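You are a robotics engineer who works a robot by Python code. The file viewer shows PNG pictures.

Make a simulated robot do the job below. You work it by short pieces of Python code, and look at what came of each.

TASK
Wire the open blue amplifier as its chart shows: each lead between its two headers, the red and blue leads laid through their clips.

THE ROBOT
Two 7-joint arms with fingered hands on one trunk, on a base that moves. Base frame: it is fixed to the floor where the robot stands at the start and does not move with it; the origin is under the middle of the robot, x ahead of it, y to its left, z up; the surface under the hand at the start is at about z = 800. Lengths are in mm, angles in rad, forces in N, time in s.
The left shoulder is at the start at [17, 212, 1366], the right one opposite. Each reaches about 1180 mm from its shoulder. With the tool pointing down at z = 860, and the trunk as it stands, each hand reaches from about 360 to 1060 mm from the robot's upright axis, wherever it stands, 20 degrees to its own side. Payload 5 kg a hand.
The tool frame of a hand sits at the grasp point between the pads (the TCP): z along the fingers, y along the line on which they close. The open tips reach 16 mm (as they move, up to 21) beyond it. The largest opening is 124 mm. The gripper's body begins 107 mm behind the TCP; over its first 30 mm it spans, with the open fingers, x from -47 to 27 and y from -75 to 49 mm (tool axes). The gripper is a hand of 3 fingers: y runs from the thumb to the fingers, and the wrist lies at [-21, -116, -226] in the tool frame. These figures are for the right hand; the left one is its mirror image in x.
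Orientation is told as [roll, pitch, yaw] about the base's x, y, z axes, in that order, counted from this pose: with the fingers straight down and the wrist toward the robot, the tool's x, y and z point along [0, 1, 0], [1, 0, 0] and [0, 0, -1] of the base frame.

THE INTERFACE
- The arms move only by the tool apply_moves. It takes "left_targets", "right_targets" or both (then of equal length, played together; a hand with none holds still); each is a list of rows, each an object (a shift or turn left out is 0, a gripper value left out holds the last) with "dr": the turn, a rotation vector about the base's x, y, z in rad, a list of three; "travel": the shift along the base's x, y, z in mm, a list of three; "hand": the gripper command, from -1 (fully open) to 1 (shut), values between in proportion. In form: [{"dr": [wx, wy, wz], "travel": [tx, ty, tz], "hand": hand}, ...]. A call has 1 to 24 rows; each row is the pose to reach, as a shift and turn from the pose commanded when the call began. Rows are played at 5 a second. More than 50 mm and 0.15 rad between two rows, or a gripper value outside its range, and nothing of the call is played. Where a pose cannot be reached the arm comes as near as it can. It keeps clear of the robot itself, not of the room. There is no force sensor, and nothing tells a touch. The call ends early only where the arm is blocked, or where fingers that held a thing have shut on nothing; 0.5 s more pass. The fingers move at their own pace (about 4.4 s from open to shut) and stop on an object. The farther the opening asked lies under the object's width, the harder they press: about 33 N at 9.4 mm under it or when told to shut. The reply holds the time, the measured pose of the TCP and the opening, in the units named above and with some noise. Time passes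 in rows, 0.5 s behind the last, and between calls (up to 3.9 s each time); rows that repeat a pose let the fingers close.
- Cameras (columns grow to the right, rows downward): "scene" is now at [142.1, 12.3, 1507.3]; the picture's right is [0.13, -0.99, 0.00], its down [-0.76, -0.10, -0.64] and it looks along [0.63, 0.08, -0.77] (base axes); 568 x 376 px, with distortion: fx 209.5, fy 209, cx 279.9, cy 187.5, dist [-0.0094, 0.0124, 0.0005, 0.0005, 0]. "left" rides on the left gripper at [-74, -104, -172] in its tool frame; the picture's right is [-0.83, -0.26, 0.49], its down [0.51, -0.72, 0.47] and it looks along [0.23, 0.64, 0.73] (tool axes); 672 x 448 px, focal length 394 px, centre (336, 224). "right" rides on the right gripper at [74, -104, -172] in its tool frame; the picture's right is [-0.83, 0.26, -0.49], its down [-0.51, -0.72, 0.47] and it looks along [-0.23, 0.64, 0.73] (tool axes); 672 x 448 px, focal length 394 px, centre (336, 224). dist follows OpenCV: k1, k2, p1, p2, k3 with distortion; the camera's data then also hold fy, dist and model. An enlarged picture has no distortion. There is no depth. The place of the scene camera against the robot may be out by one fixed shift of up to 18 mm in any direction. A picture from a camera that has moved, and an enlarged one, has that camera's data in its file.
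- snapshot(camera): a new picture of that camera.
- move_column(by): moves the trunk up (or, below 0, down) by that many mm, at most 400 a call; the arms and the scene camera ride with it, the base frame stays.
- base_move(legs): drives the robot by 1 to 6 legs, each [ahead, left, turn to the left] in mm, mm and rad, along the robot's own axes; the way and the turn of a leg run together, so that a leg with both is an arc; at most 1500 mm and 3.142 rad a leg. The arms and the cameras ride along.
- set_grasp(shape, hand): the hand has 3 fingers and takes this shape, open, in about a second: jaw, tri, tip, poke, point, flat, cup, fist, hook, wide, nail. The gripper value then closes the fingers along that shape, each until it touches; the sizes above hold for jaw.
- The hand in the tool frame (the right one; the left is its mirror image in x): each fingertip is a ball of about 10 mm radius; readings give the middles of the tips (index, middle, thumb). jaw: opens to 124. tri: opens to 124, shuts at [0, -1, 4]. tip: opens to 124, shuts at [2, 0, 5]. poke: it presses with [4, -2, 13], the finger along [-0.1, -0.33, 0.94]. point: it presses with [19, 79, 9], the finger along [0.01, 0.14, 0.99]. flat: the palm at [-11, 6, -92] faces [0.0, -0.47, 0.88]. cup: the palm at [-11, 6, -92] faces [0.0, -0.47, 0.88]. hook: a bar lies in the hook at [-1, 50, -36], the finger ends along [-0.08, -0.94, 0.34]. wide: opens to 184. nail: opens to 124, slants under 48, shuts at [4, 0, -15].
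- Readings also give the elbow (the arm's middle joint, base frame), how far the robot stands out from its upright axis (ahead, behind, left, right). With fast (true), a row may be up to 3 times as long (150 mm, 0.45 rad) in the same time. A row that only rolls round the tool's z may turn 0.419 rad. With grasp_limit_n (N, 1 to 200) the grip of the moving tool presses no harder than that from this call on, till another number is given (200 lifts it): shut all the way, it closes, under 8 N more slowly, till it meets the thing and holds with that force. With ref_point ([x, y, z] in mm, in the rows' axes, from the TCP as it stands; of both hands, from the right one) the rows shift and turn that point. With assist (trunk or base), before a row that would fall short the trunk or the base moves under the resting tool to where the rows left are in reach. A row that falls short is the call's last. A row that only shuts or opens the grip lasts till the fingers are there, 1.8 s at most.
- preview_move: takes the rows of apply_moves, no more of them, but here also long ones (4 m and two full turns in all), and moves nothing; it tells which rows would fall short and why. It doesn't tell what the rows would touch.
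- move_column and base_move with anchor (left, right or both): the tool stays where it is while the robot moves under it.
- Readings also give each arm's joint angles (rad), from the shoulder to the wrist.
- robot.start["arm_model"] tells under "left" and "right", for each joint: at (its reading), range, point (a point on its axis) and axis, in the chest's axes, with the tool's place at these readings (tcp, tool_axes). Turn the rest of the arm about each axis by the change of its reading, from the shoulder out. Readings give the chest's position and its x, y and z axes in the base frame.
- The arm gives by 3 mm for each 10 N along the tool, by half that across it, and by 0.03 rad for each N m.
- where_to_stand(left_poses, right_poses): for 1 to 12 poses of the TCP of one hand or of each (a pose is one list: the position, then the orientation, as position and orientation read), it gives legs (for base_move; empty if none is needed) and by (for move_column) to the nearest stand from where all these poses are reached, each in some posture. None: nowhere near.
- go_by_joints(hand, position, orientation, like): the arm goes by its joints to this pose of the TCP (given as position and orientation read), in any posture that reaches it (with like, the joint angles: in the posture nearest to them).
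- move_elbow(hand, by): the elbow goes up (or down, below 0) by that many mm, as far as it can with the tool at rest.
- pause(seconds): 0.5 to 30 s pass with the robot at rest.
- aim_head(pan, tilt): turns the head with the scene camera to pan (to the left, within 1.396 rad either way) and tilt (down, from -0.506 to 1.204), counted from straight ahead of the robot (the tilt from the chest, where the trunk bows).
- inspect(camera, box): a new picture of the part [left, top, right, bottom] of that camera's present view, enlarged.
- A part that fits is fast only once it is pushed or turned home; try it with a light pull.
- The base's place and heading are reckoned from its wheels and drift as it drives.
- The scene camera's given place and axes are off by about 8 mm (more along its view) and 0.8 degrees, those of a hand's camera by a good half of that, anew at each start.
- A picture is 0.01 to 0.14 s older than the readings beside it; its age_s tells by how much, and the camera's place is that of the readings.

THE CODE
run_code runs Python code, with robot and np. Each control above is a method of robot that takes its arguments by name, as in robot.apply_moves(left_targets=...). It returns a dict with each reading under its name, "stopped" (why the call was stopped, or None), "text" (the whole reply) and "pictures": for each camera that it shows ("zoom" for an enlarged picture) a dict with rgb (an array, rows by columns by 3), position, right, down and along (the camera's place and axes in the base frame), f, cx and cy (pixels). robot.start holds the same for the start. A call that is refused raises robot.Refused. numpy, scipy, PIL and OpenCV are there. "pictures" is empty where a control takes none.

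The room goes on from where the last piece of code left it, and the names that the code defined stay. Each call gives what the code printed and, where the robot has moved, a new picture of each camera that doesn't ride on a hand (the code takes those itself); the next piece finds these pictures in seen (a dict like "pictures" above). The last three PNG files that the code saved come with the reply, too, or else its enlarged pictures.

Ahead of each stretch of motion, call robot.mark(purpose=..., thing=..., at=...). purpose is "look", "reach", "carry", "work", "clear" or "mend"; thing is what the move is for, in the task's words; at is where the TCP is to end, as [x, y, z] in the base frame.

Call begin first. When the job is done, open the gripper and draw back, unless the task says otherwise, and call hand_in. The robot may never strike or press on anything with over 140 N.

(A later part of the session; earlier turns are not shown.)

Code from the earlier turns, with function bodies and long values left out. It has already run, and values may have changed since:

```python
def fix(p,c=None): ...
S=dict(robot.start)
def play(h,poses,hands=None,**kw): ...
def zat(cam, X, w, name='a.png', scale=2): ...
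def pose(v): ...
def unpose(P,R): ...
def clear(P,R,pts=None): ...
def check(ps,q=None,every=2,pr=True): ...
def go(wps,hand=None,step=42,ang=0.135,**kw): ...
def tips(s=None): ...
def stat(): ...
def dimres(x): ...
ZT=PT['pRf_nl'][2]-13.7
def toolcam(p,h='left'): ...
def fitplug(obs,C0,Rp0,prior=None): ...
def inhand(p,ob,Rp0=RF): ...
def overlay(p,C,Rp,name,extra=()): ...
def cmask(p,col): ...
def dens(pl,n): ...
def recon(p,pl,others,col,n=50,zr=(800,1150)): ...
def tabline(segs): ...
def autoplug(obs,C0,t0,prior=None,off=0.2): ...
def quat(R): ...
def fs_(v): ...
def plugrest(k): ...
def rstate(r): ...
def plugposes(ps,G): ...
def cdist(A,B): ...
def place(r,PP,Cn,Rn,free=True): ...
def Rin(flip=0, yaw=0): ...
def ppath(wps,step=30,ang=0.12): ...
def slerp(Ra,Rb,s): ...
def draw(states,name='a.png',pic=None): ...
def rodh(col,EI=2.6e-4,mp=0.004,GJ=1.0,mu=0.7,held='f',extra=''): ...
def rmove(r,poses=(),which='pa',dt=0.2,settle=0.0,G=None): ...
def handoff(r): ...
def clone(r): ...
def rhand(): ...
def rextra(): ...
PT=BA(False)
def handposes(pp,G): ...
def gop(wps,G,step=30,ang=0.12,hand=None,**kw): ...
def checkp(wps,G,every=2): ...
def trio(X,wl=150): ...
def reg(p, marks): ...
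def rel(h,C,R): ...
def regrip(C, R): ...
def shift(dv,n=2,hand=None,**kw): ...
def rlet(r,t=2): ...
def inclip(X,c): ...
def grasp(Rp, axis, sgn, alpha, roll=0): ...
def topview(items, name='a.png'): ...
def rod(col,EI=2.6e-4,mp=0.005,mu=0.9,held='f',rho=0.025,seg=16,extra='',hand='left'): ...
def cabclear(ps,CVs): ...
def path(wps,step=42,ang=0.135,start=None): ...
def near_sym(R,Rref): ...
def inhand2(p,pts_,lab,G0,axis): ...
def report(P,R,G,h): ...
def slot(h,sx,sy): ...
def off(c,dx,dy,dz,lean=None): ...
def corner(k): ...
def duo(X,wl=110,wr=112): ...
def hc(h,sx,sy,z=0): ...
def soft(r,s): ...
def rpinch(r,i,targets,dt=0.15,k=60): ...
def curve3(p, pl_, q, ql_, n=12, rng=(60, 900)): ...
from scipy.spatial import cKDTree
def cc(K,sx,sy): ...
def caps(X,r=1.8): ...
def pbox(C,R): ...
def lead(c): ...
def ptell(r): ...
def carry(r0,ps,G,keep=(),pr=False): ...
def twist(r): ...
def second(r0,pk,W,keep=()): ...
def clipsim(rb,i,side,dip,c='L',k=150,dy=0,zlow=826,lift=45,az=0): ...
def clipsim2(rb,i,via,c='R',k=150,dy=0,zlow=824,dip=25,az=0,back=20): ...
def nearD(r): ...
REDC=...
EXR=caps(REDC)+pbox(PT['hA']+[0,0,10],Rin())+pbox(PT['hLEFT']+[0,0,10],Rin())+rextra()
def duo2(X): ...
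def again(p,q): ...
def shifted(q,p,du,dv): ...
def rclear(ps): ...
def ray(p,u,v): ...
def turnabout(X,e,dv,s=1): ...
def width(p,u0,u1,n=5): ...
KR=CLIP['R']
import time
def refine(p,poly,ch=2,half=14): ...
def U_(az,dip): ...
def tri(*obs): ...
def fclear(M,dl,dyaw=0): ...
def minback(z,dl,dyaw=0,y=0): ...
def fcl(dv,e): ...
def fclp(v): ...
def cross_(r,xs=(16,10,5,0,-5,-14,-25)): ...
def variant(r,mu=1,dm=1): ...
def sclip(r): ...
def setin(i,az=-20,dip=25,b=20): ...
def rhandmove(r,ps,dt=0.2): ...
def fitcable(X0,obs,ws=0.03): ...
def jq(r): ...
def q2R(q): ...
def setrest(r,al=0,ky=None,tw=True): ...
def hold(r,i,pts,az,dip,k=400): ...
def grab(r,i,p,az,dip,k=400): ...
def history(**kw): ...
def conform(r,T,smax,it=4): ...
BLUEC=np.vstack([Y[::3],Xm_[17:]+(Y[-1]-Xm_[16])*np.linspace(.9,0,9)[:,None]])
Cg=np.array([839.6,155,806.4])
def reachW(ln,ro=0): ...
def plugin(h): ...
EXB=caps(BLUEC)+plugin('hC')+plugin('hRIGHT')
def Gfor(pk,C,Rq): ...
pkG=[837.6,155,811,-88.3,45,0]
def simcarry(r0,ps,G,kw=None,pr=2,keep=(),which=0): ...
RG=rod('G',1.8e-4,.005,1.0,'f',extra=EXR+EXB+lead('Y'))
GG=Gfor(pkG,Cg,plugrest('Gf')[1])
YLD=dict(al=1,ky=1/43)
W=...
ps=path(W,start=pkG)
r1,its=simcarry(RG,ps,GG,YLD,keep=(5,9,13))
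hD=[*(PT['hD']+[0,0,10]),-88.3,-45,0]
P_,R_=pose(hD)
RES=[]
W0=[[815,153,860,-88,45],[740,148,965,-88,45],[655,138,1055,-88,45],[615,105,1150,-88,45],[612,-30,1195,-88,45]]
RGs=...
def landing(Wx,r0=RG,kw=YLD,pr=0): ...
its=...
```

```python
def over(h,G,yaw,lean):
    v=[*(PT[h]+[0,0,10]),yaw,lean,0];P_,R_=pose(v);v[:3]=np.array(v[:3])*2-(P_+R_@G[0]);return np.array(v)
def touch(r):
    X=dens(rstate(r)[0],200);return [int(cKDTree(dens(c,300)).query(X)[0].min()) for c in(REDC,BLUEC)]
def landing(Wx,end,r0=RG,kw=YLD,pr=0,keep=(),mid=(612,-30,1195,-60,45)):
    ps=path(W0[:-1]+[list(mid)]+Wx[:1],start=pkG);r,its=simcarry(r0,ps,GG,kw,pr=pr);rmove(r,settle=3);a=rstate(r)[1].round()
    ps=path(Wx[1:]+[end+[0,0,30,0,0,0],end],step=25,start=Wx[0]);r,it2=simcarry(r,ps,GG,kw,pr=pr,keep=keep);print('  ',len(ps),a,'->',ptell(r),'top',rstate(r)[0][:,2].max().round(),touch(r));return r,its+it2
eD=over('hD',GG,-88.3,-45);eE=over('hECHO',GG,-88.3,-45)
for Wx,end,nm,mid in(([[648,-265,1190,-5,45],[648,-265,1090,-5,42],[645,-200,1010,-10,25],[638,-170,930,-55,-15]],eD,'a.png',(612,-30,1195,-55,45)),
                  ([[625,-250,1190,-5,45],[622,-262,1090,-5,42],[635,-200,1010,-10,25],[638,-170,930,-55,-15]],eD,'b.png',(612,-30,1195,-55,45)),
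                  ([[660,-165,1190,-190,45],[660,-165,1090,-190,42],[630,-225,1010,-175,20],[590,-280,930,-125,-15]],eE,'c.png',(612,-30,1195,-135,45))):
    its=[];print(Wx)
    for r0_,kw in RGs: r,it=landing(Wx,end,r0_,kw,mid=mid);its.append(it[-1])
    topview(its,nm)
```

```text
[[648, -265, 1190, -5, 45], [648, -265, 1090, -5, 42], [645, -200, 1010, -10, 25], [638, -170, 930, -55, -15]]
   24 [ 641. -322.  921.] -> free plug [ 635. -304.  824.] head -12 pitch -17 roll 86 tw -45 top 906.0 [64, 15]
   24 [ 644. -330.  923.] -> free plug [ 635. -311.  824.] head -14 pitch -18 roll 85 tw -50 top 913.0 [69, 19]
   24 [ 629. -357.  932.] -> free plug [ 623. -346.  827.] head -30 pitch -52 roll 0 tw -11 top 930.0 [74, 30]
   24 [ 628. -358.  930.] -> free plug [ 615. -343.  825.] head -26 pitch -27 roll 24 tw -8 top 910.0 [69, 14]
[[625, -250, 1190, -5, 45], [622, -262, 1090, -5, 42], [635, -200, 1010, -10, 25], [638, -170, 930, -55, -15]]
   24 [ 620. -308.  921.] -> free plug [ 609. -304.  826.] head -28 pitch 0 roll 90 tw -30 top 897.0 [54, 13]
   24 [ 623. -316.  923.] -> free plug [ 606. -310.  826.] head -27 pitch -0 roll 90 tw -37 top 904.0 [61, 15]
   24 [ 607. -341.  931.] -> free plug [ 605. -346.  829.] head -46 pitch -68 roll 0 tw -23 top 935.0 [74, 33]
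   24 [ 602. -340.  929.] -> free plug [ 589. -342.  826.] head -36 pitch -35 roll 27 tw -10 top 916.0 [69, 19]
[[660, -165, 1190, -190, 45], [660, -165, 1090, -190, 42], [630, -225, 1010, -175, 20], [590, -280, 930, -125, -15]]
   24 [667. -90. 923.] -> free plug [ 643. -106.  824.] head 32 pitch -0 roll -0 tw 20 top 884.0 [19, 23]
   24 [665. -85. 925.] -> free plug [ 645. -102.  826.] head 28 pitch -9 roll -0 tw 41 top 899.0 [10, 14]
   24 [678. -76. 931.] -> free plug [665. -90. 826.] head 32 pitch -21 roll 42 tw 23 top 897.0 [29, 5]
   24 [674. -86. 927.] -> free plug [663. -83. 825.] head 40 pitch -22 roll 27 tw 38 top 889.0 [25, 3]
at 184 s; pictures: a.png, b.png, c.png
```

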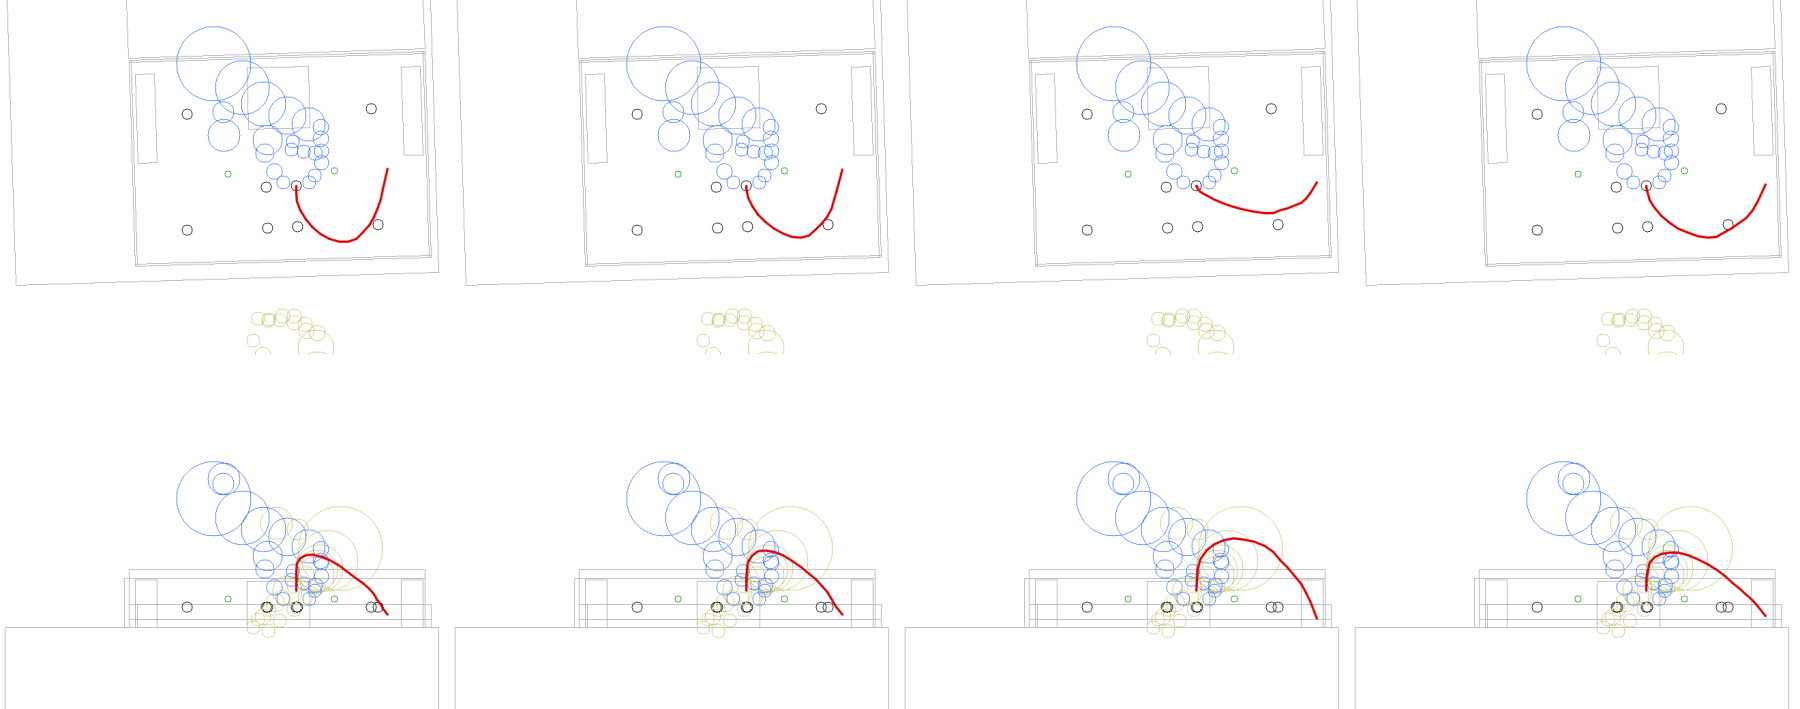

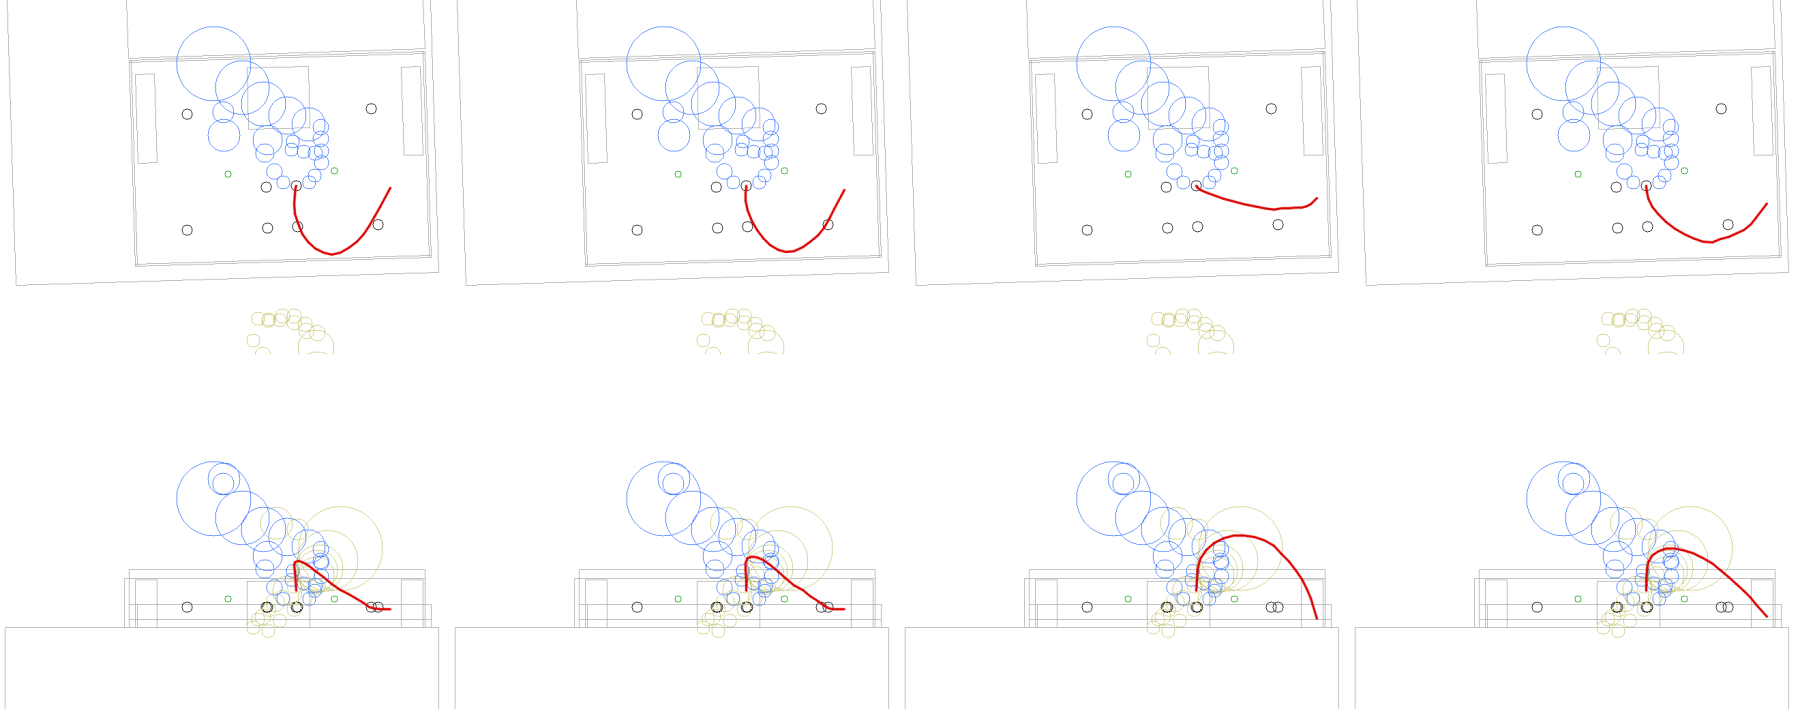

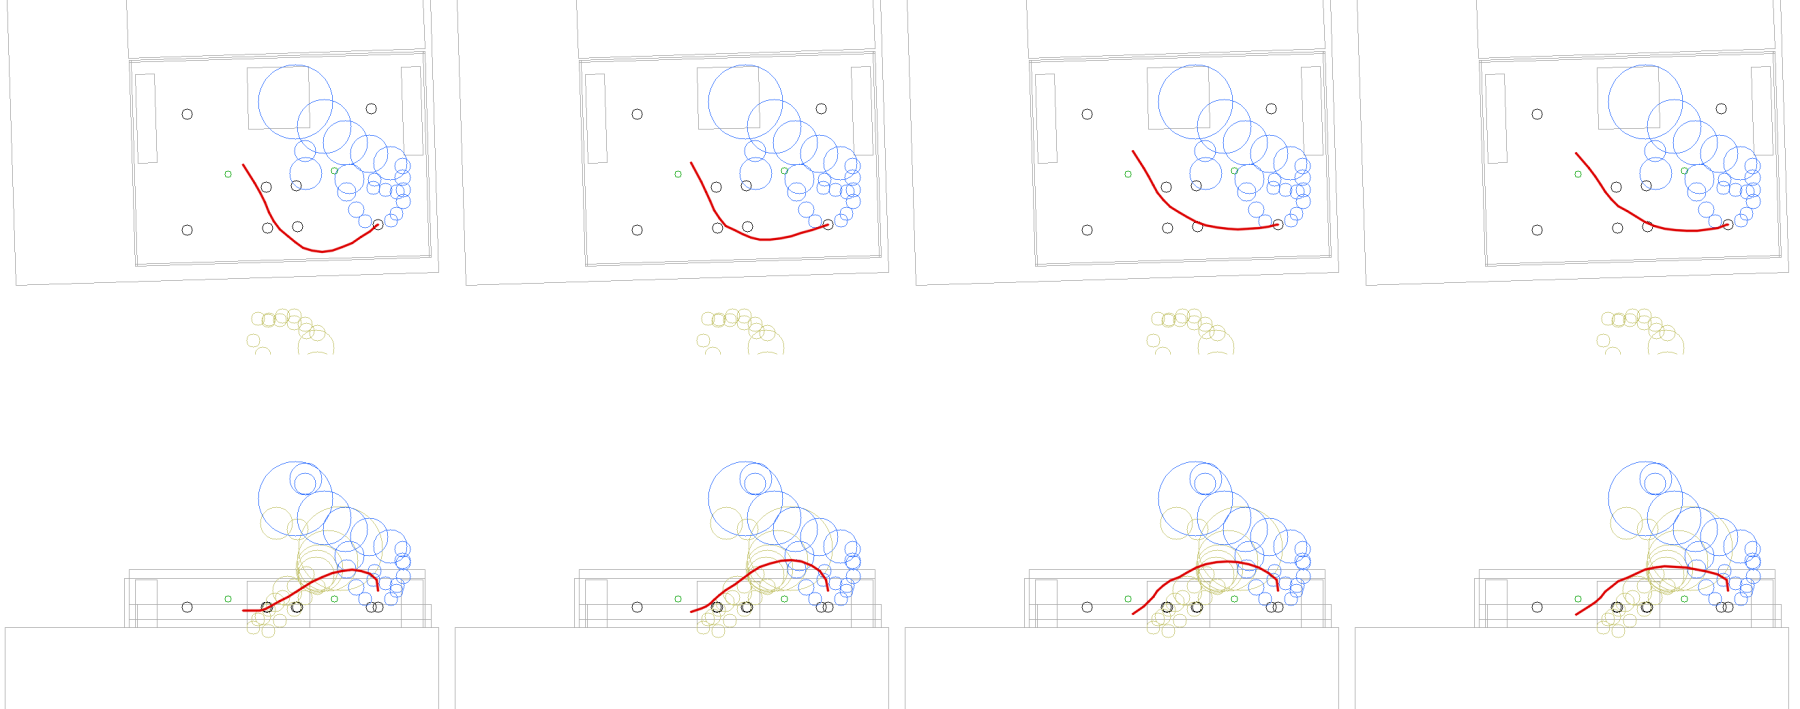

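```python
W=[[690,-223.5,858,-77,-11,1],[693,-212,915,-79,-7,1],[715,-130,965,-82,4,0],[770,20,960,-86,24,0],[815,150,885,-88,42,0],[Cg[0]-2-8,Cg[1],835,-88.3,45,0]]
ps=path(W,step=40);print(len(ps));check(ps,every=3);print(cabclear(ps,[BLUEC]),cabclear(ps,[REDC]))
```

```text
15
2 [ 697 -197  934  -80   -4    1] [ 1.52  0.12 -1.71  1.44  1.49 -0.76 -0.08] [ 588  335 1253] err 0.0 [(59, 'trafo', 5), (113, 'floor', 0)]
5 [726 -96 965 -83   8   0] [ 1.6   0.33 -1.75  1.67  1.3  -0.71 -0.07] [ 581  433 1292] err 0.0 [(88, 'trafo', 0), (107, 'wallB', 0)]
8 [766  10 961 -86  23   0] [ 1.61  0.53 -1.79  1.81  1.05 -0.62 -0.11] [ 548  523 1299] err 0.0 [(78, 'wallB', 0), (82, 'sinkL', 5)]
11 [797 112 927 -87  36   0] [ 1.52  0.72 -1.8   1.86  0.73 -0.49 -0.15] [ 493  600 1270] err 0.0 [(40, 'wallB', 0), (52, 'chart', 0)]
14 [830 155 835 -88  45   0] [ 1.27  0.74 -1.68  1.7   0.38 -0.34 -0.14] [ 455  607 1186] err 0.0 [(26, 'table', 0), (36, 'wallB', 2)]
[(20, 12), (44, 12), (60, 0), (81, 0), (105, 0), (128, 0), (155, 0), (184, 1), (215, 1), (243, 2), (269, 2), (294, 2), (316, 2), (324, 3), (322, 4)] [(124, 6), (132, 5), (139, 5), (144, 5), (123, 5), (96, 5), (75, 5), (68, 5), (72, 0), (78, 0), (88, 1), (94, 2), (102, 2), (99, 4), (93, 4)]
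at 184 s; pictures: none, as the robot has not moved
```

```python
robot.mark(purpose='reach',thing='green lead, first plug',at=[835,155,814])
play('left',ps,[0.72]*4+[0.55]*(len(ps)-4));stat();print(tips().round(1))
pa=zat('left',Cg+[0,0,10],170,'a.png');pb=zat('scene',[650,-150,840],130,'b.png');pc=zat('right',KR+[-20,40,20],330,'c.png')
```

```text
t 187.4 None cmd [829.6 155.  835.  -88.3  45.    0. ] meas [828.77 153.86 837.31 -88.35  44.98  -0.08] w 25.5 tips [[-0.5, 22.9, 6.0], [11.8, -3.7, -57.2], [-0.1, -23.6, 3.0]] q [1.265, 0.738, -1.677, 1.707, 0.394, -0.34, -0.157] elb [455.0, 606.7, 1187.5]
[[830.8 131.  836.6]
 [794.1 156.7 890. ]
 [827.7 177.4 839. ]]
at 187 s; pictures: scene, a.png, b.png, c.png
```

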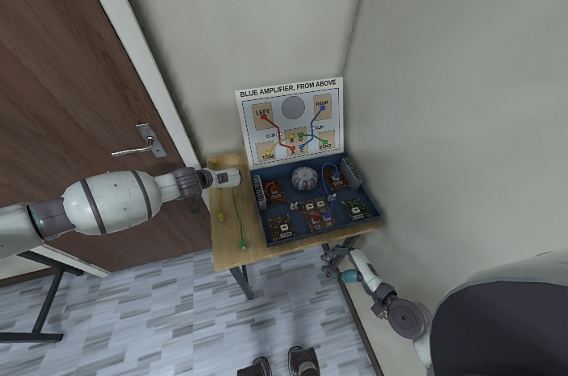

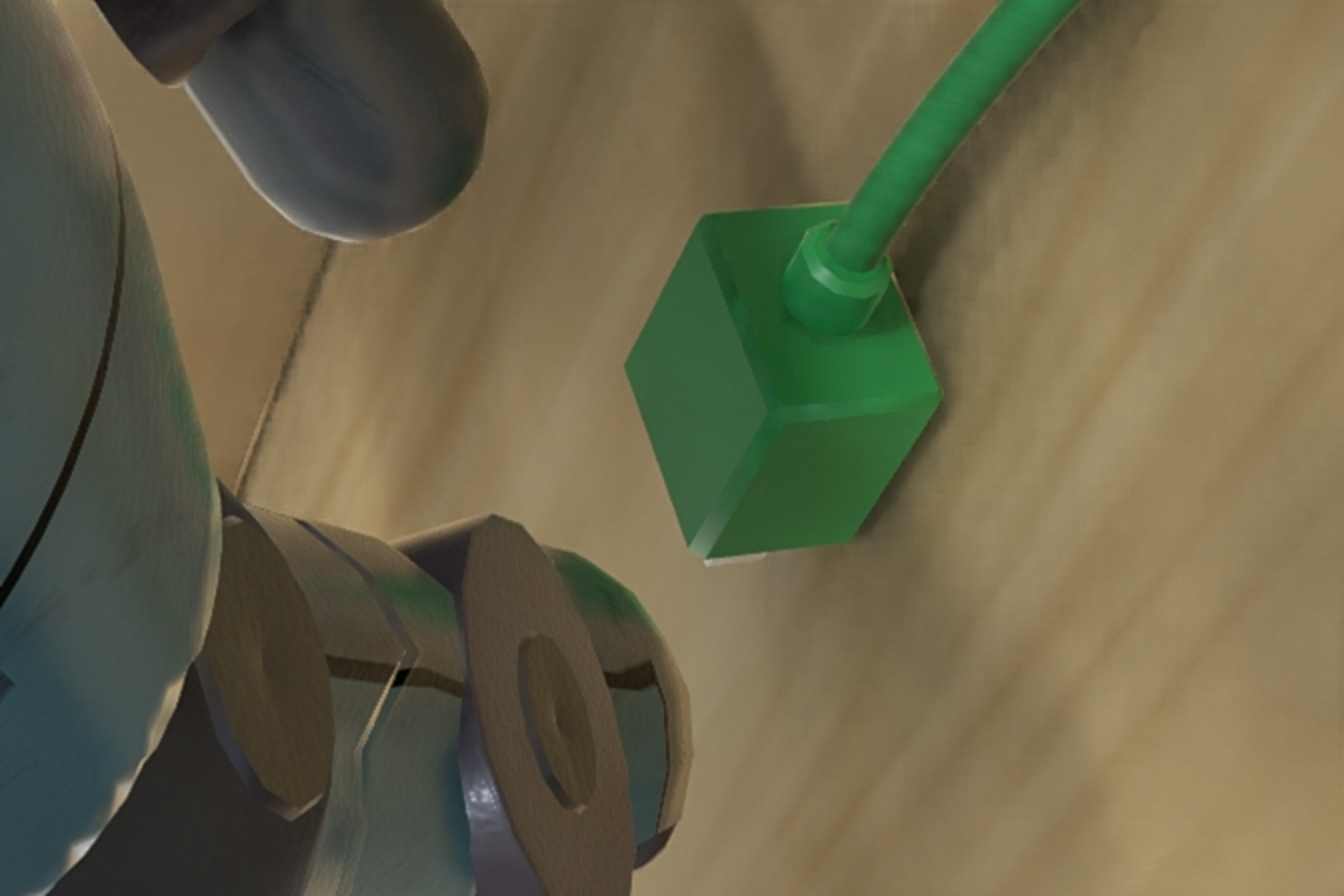

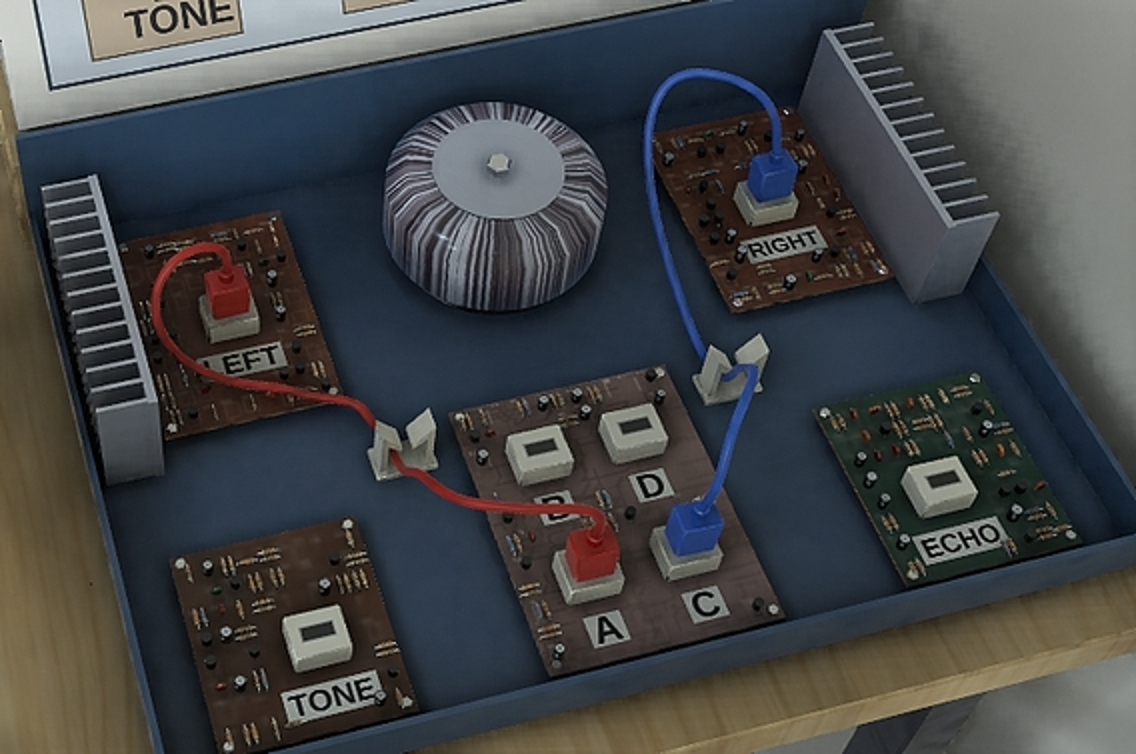

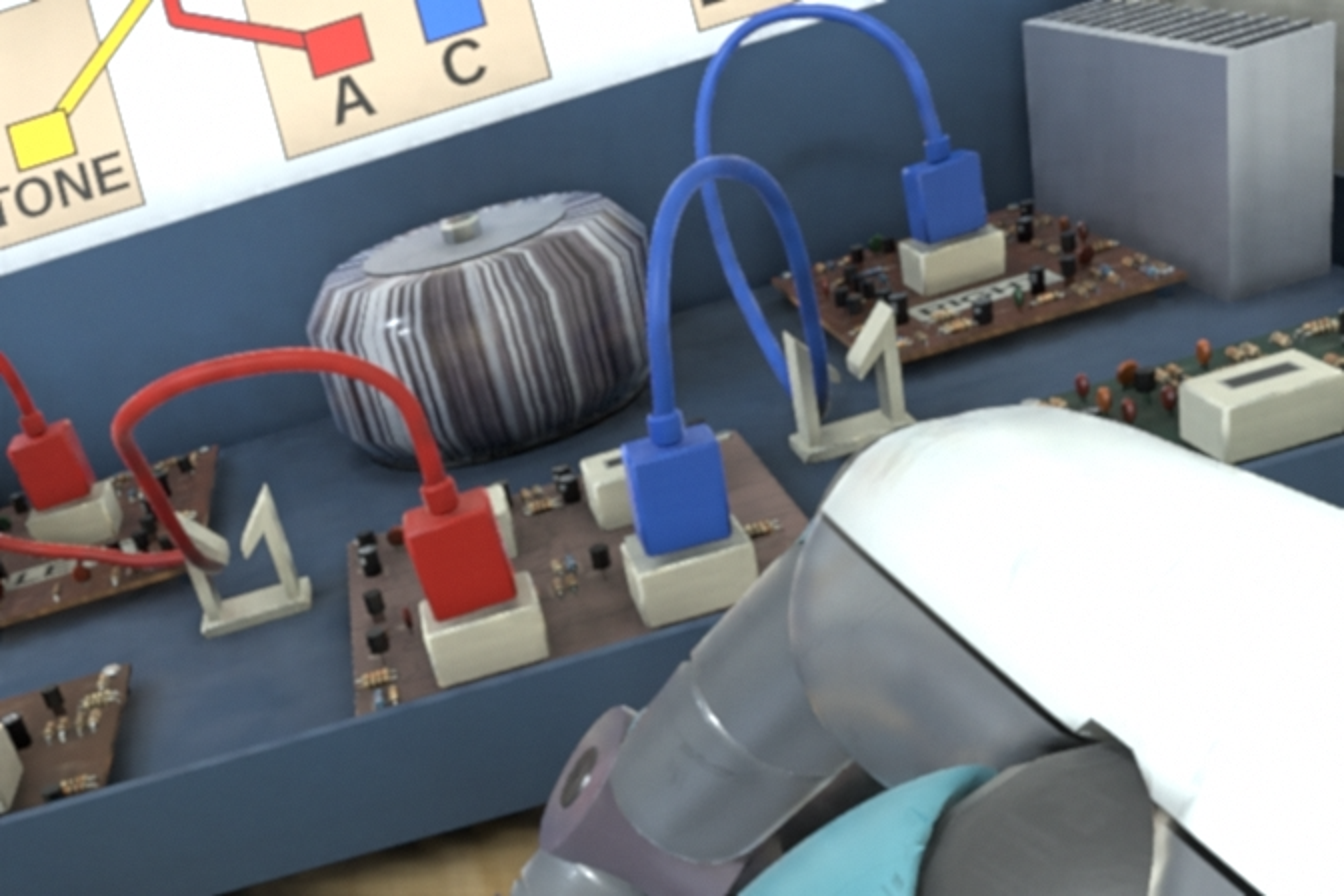

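```python
Rg=plugrest('Gf')[1]
ob={'+-+':(625,367),'--+':(702,216),'-++':(772,412),'+++':(697,556),'-+-':(942,393),'++-':(850,542)}
ontab=lambda C,R:[(C[2]-ZT-7)/1.0,R[2,0]/.01,R[2,1]/.01]
C1,R1=fitplug([(fix(pa),ob)],Cg,Rg,ontab);print(C1,np.degrees(np.arctan2(R1[1,0],R1[0,0])))
C2,R2=fitplug([(fix(pa),ob)],Cg,Rg,lambda C,R:[R[2,0]/.01,R[2,1]/.01]);print(C2)
overlay(fix(pa),C1,R1,'a.png');print(corner('+++'),corner('boot'))
```

```text
fit rms mm 0.16 max 0.31
[842.   151.04 805.15] 2.867397448208868
fit rms mm 0.14 max 0.25
[843.85 150.03 804.12]
[9.7 8.7 6.7] [-16.   0.   0.]
at 187 s; pictures: a.png
```

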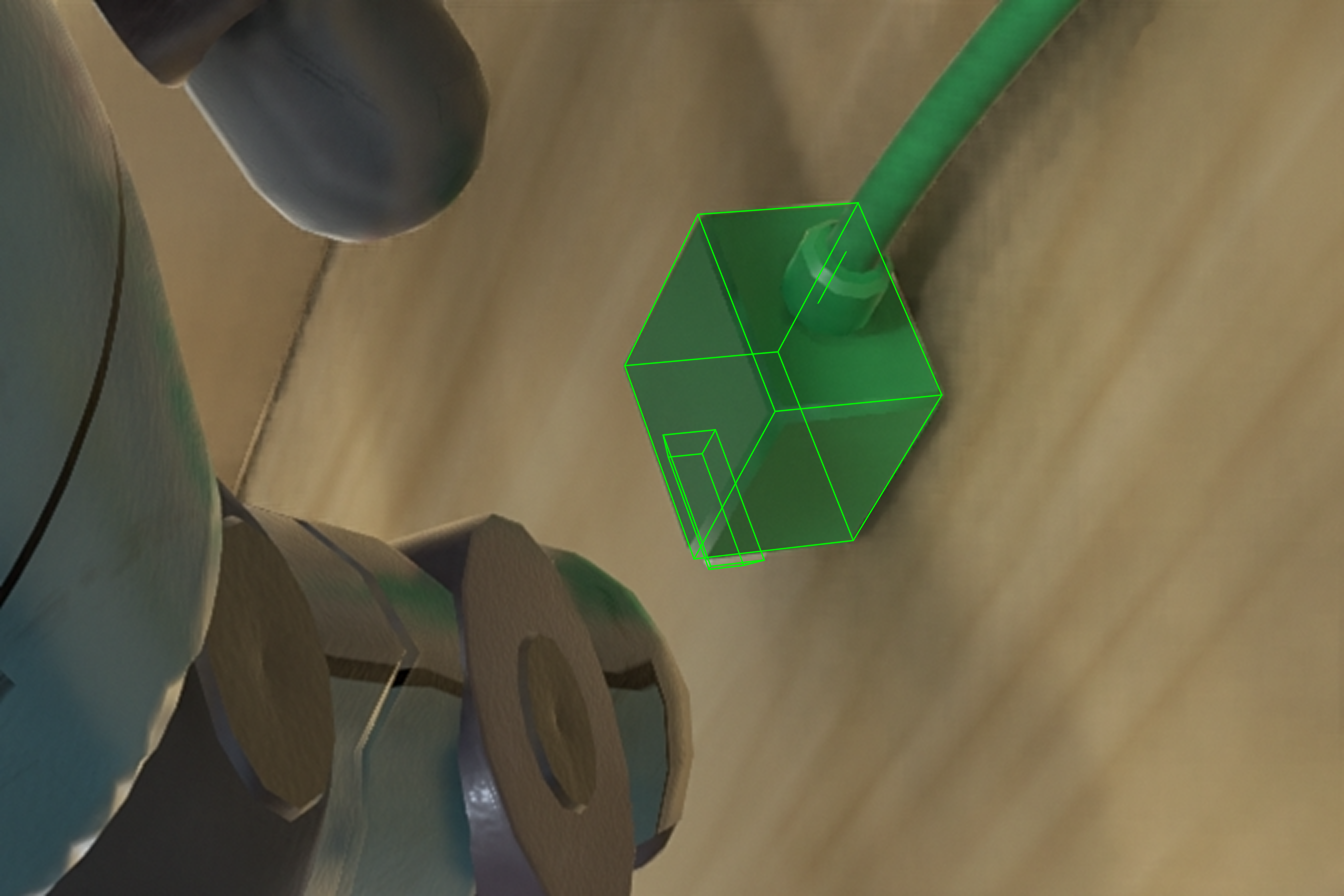

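```python
go([[836,152.6,818,-87.8,45,0],[839.4,152.4,808,-87.6,45,0]],hand=0.62,step=11);print(tips().round(1))
pa=zat('left',C1,130,'a.png')
```

```text
t 188.5 None cmd [839.4 152.4 808.  -87.6  45.    0. ] meas [839.38 152.18 811.91 -87.89  45.03  -0.08] w 22.3 tips [[-2.2, 20.8, 5.3], [12.9, -3.7, -55.6], [-0.2, -21.2, 3.1]] q [1.222, 0.703, -1.656, 1.635, 0.367, -0.311, -0.155] elb [456.1, 592.6, 1169.5]
[[839.8 131.4 810.5]
 [806.6 154.8 864.2]
 [838.2 173.4 813.4]]
at 188 s; pictures: scene, a.png
```

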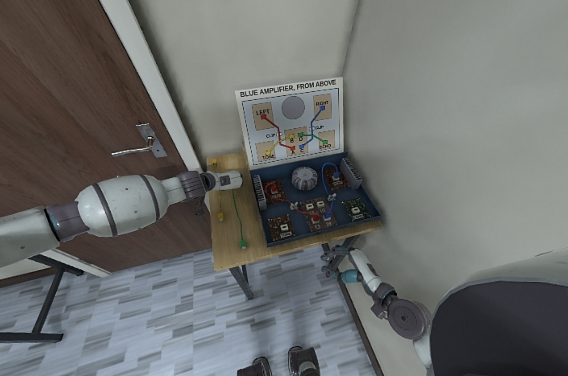

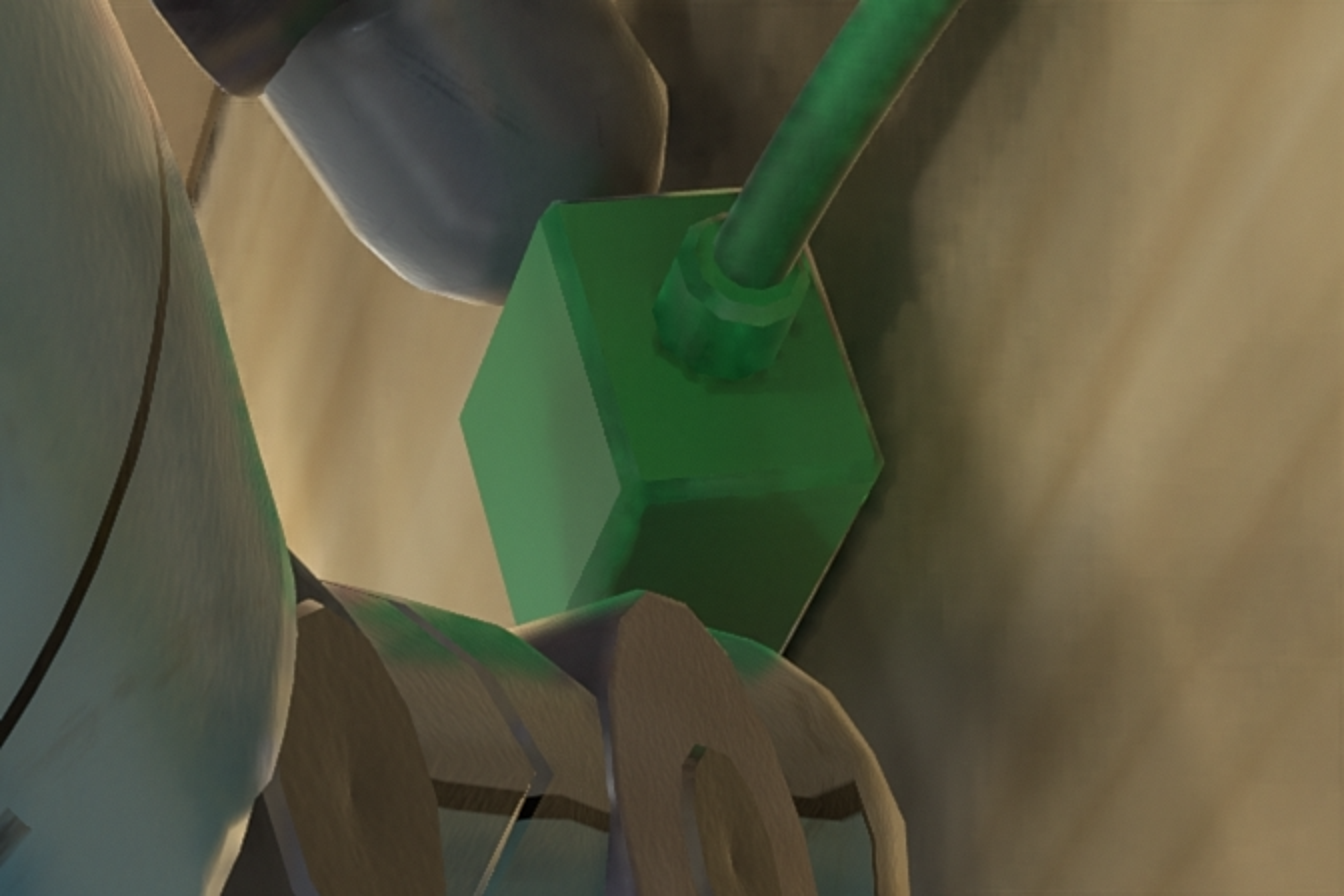

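```python
ob={'+-+':(460,418),'--+':(550,204),'-++':(630,490),'-+-':(882,464),'boot':(745,258)}
C1,R1=fitplug([(fix(pa),ob)],C1,R1,ontab);print(C1,np.degrees(np.arctan2(R1[1,0],R1[0,0])),((tips()-C1)@R1).round(1))
```

```text
fit rms mm 0.09 max 0.27
[840.13 150.45 806.03] 2.386674704494354 [[ -1.1 -19.    4.5]
 [-33.3   5.8  58.2]
 [ -1.   23.    7.4]]
at 188 s; pictures: none, as the robot has not moved
```

```python
pp=pose([839.0,150.9,806.6,-87.6-2.2,45,-3.2]);print(((pp[0]+np.array(S['left_fingertips'])@pp[1].T-C1)@R1).round(1))
pp=turnabout(tips()[[0,2]].mean(0),[-3,0,0],[-0.5,-1.6,-1.4]);print(unpose(*pp),((pp[0]+np.array(S['left_fingertips'])@pp[1].T-C1)@R1).round(1))
play('left',[pp,pp],[0.62,1]);stat();print(((tips()-C1)@R1).round(1))
pa=zat('left',C1,130,'a.png')
```

```text
[[ -3.  -20.3   0. ]
 [-33.2   8.9  52.7]
 [  0.1  21.7   1.2]]
[838.95 150.58 806.6  -84.61  44.89  -4.24] [[ -1.5 -20.7   0.3]
 [-33.7   6.7  52.7]
 [ -1.6  21.4   1. ]]
t 190.0 None cmd [838.95 150.58 806.6  -84.61  44.89  -4.24] meas [838.58 147.46 810.22 -84.81  44.88  -4.61] w 10.6 tips [[-1.4, 16.1, 6.1], [12.3, -5.4, -63.4], [3.1, -15.0, 2.7]] q [1.187, 0.71, -1.618, 1.627, 0.347, -0.26, -0.141] elb [444.5, 595.4, 1158.7]
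[[ -1.  -19.1   3.7]
 [-40.1   6.2  61.3]
 [  0.1  12.3   7.5]]
at 190 s; pictures: scene, a.png
```

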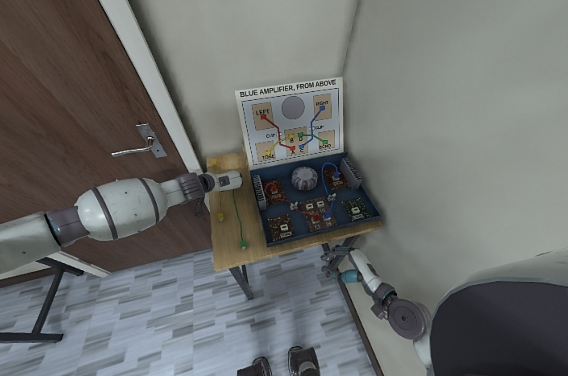

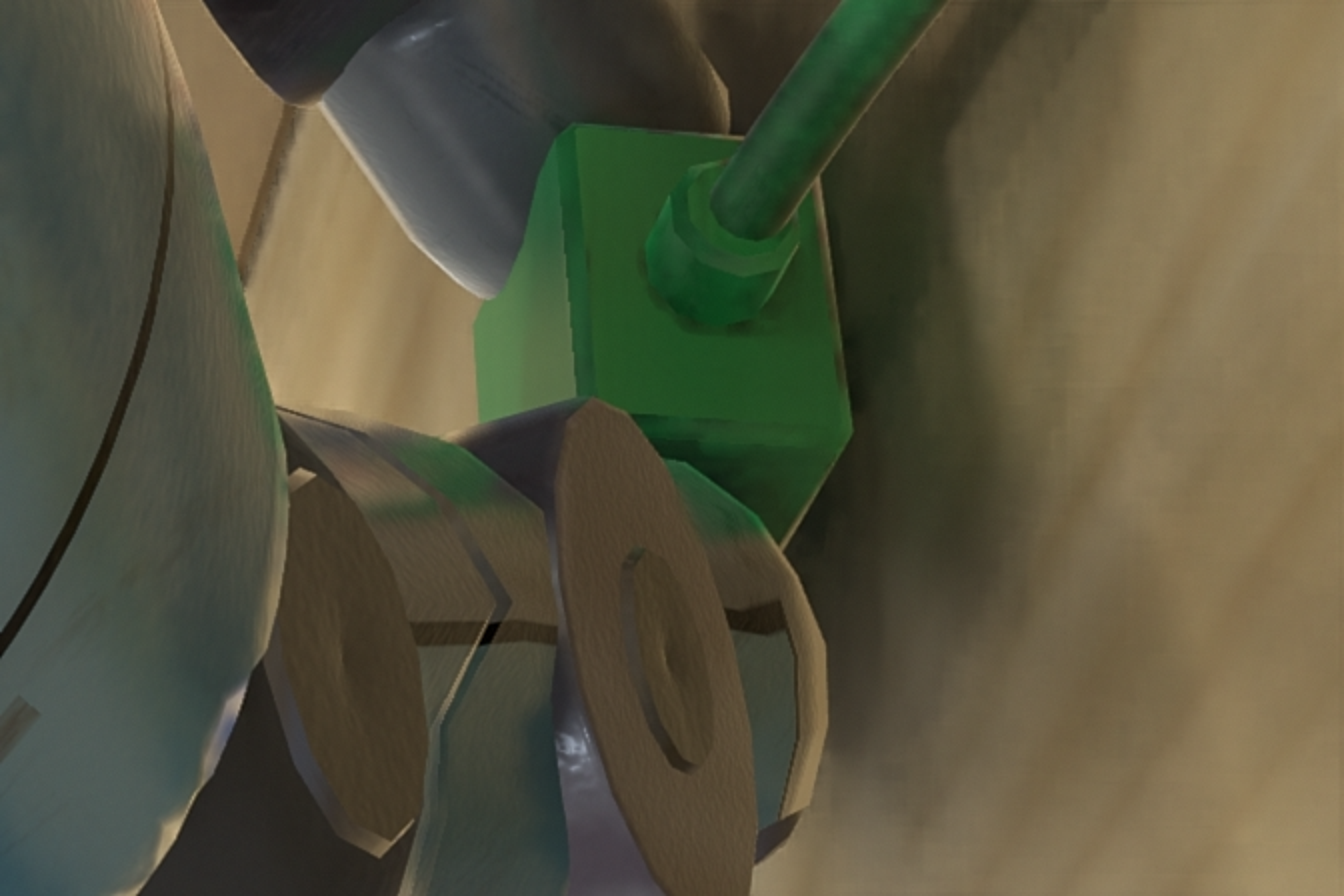

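```python
ob={'+-+':(472,322),'--+':(563,126),'-+-':(852,433),'boot':(736,214)}
Ci,Ri=inhand(pa,ob,GG[1]);overlay(toolcam(pa),Ci,Ri,'a.png')
```

```text
fit rms mm 0.1 max 0.19
plug in tool [-3.51  0.    6.49] turn about t,w,n [ 8.84 -0.08 -3.64] tips in plug [[  2.14 -15.54   4.22]
 [  1.09  16.04   4.95]]
at 190 s; pictures: a.png
```

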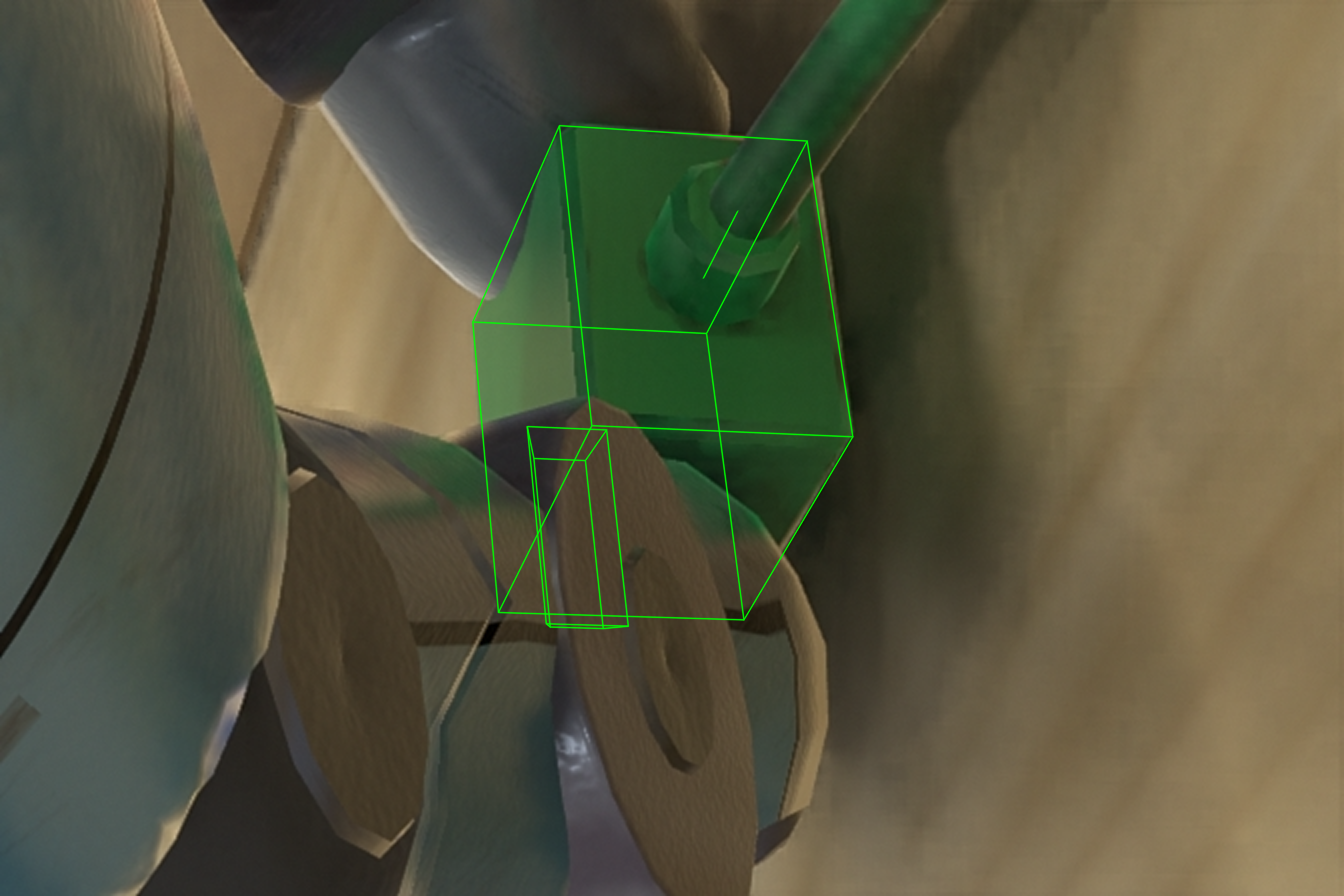

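```python
GR=(Ci,Ri)
def hang(r0,kw,v):
    ps=path(W0[:-1]+[[620,-40,1190,(-88+v[3])/2,(45+v[4])/2],v],start=pkG);r,_=simcarry(r0,ps,GG,kw,pr=0);r['m'].dof_damping[:]*=8;rmove(r,settle=3);r['m'].dof_damping[:]/=8;return r
HG={}
for yw,ln in((-88,20),(-50,20),(-15,10),(20,5)):
    v=[660,-260,1190,yw,ln];HG[yw]=[(hang(r0_,kw,v),kw,v) for r0_,kw in RGs];print(yw,ln,clear(*pose(v)),[(rstate(r)[1]-v[:3]).round().tolist() for r,_,_ in HG[yw]])
def land2(h,T,mids,end=eD,keep=()):
    r,kw,v=h;o=rstate(r)[1]-v[:3];td=np.array([T[0]-o[0],T[1]-o[1],829-o[2],v[3],v[4],0.])
    e1=end+[0,0,30,0,0,0];W=[td+[0,0,35,0,0,0],td]+[td+(e1-td)*s+np.r_[m_,0] for s,m_ in mids]+[e1,end]
    ps=path(W,step=22,start=v);r,it=simcarry(r,ps,GG,kw,pr=0,keep=keep);X,C,R=rstate(r)
    return r,[int(round(a)) for a in(*C,np.degrees(np.arctan2(R[1,0],R[0,0])),np.degrees(np.arcsin(R[2,0])),np.degrees(np.arctan2(R[2,1],R[2,2])))],it,ps
t0=time.time()
for yw in HG:
    for T in((645,-315),(645,-335),(620,-335)):
        for mids in([],[(.45,[0,45,0,0,10])]):
            print(yw,T,mids,[land2(h,T,mids)[1] for h in HG[yw]])
print(time.time()-t0)
```

```text
-88 20 [(84, 'roomR', 4), (299, 'chart', 5)] [[-71.0, 0.0, -254.0], [-83.0, 0.0, -247.0], [-98.0, -1.0, -241.0], [-92.0, -2.0, -246.0]]
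-50 20 [(68, 'roomR', 4), (290, 'chart', 0)] [[-56.0, -44.0, -254.0], [-66.0, -51.0, -247.0], [-77.0, -62.0, -241.0], [-72.0, -59.0, -246.0]]
-15 10 [(42, 'roomR', 19), (284, 'chart', 0)] [[-21.0, -70.0, -248.0], [-25.0, -86.0, -238.0], [-28.0, -97.0, -234.0], [-26.0, -90.0, -240.0]]
20 5 [(-6, 'roomR', 19), (284, 'chart', 1)] [[23.0, -67.0, -246.0], [29.0, -86.0, -233.0], [32.0, -93.0, -232.0], [30.0, -86.0, -238.0]]
-88 (645, -315) [] [[628, -295, 828, -20, 12, 90], [637, -291, 823, -10, 0, 57], [640, -300, 821, -12, 0, 90], [642, -299, 821, -14, 0, 90]]
-88 (645, -315) [(0.45, [0, 45, 0, 0, 10])] [[632, -284, 828, -12, 12, 90], [637, -297, 821, -10, 0, 90], [640, -301, 821, -12, 0, 90], [643, -299, 821, -14, 0, 90]]
-88 (645, -335) [] [[638, -311, 823, -18, 0, 63], [639, -320, 821, -20, 0, 83], [638, -319, 824, -13, -6, 64], [644, -320, 823, -16, -1, 69]]
-88 (645, -335) [(0.45, [0, 45, 0, 0, 10])] [[641, -317, 821, -28, 0, 90], [640, -323, 821, -20, 0, 90], [639, -321, 823, -14, -3, 70], [646, -320, 823, -15, -1, 65]]
-88 (620, -335) [] [[608, -305, 828, -34, 11, 90], [607, -312, 826, -30, 0, 90], [616, -322, 827, -23, -3, 88], [618, -322, 826, -27, 0, 90]]
-88 (620, -335) [(0.45, [0, 45, 0, 0, 10])] [[609, -304, 828, -35, 10, 90], [607, -311, 826, -35, 0, 90], [620, -323, 828, -20, -9, 78], [618, -322, 826, -27, 0, 90]]
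-50 (645, -315) [] [[617, -297, 828, -26, 12, 90], [611, -301, 826, -24, 0, 90], [628, -298, 826, -5, -19, 88], [628, -304, 826, -15, 0, 90]]
-50 (645, -315) [(0.45, [0, 45, 0, 0, 10])] [[615, -301, 828, -32, 12, 90], [612, -301, 826, -33, 0, 90], [630, -296, 825, -4, -22, 88], [630, -299, 826, -14, 0, 90]]
-50 (645, -335) [] [[620, -315, 828, -33, 10, 90], [616, -322, 826, -27, 0, 90], [630, -316, 827, -9, -30, 72], [631, -323, 826, -20, -8, 87]]
-50 (645, -335) [(0.45, [0, 45, 0, 0, 10])] [[619, -316, 827, -33, 7, 90], [617, -322, 826, -27, 0, 90], [631, -314, 826, -10, -28, 77], [633, -318, 825, -18, -9, 87]]
-50 (620, -335) [] [[603, -311, 827, -38, 8, 90], [595, -316, 826, -40, 0, 90], [593, -320, 827, -31, -5, 90], [594, -313, 826, -31, 0, 90]]
-50 (620, -335) [(0.45, [0, 45, 0, 0, 10])] [[603, -311, 827, -38, 6, 90], [596, -318, 826, -39, 0, 90], [594, -320, 827, -31, -5, 90], [596, -314, 826, -31, 0, 90]]
-15 (645, -315) [] [[626, -319, 826, -29, 0, 90], [620, -318, 826, -24, 0, 90], [623, -311, 826, -17, -3, 89], [628, -317, 826, -22, -1, 90]]
-15 (645, -315) [(0.45, [0, 45, 0, 0, 10])] [[624, -313, 828, -28, 10, 90], [625, -316, 826, -17, -10, 87], [628, -307, 826, -12, -10, 87], [628, -310, 826, -21, 0, 90]]
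-15 (645, -335) [] [[625, -335, 826, -36, 0, 90], [630, -320, 824, -15, -35, -3], [626, -328, 828, -20, -12, 65], [628, -335, 828, -22, -11, 43]]
-15 (645, -335) [(0.45, [0, 45, 0, 0, 10])] [[626, -327, 826, -30, 0, 90], [632, -320, 824, -16, -36, 5], [629, -326, 828, -17, -17, 66], [630, -328, 828, -24, -8, 66]]
-15 (620, -335) [] [[603, -319, 828, -40, 10, 90], [604, -333, 826, -36, 0, 90], [600, -333, 827, -33, 0, 83], [603, -347, 824, -34, -10, 33]]
-15 (620, -335) [(0.45, [0, 45, 0, 0, 10])] [[603, -319, 828, -36, 10, 90], [604, -333, 826, -36, 0, 90], [603, -328, 826, -32, 0, 90], [601, -334, 826, -37, 0, 89]]
20 (645, -315) [] [[638, -313, 823, -19, 0, 58], [632, -311, 824, -14, -22, 84], [623, -309, 826, -16, 0, 90], [629, -314, 826, -22, 0, 90]]
20 (645, -315) [(0.45, [0, 45, 0, 0, 10])] [[638, -310, 823, -17, 0, 60], [632, -310, 824, -14, -22, 84], [624, -306, 826, -14, 0, 90], [629, -310, 826, -20, 0, 90]]
20 (645, -335) [] [[639, -324, 823, -22, 0, 42], [638, -317, 821, -11, -18, 0], [630, -326, 826, -20, -13, 84], [637, -326, 825, -20, -17, 60]]
20 (645, -335) [(0.45, [0, 45, 0, 0, 10])] [[639, -322, 823, -20, 0, 49], [638, -318, 821, -11, -18, 0], [630, -326, 826, -20, -12, 85], [637, -325, 825, -21, -16, 64]]
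20 (620, -335) [] [[613, -327, 826, -34, 0, 90], [605, -324, 826, -32, 0, 90], [600, -320, 826, -30, 0, 90], [602, -323, 826, -33, 0, 90]]
20 (620, -335) [(0.45, [0, 45, 0, 0, 10])] [[611, -325, 826, -32, 0, 90], [604, -324, 826, -33, 0, 90], [599, -320, 826, -31, 0, 90], [601, -322, 826, -32, 0, 90]]
70.80310654640198
at 190 s; pictures: none, as the robot has not moved
```

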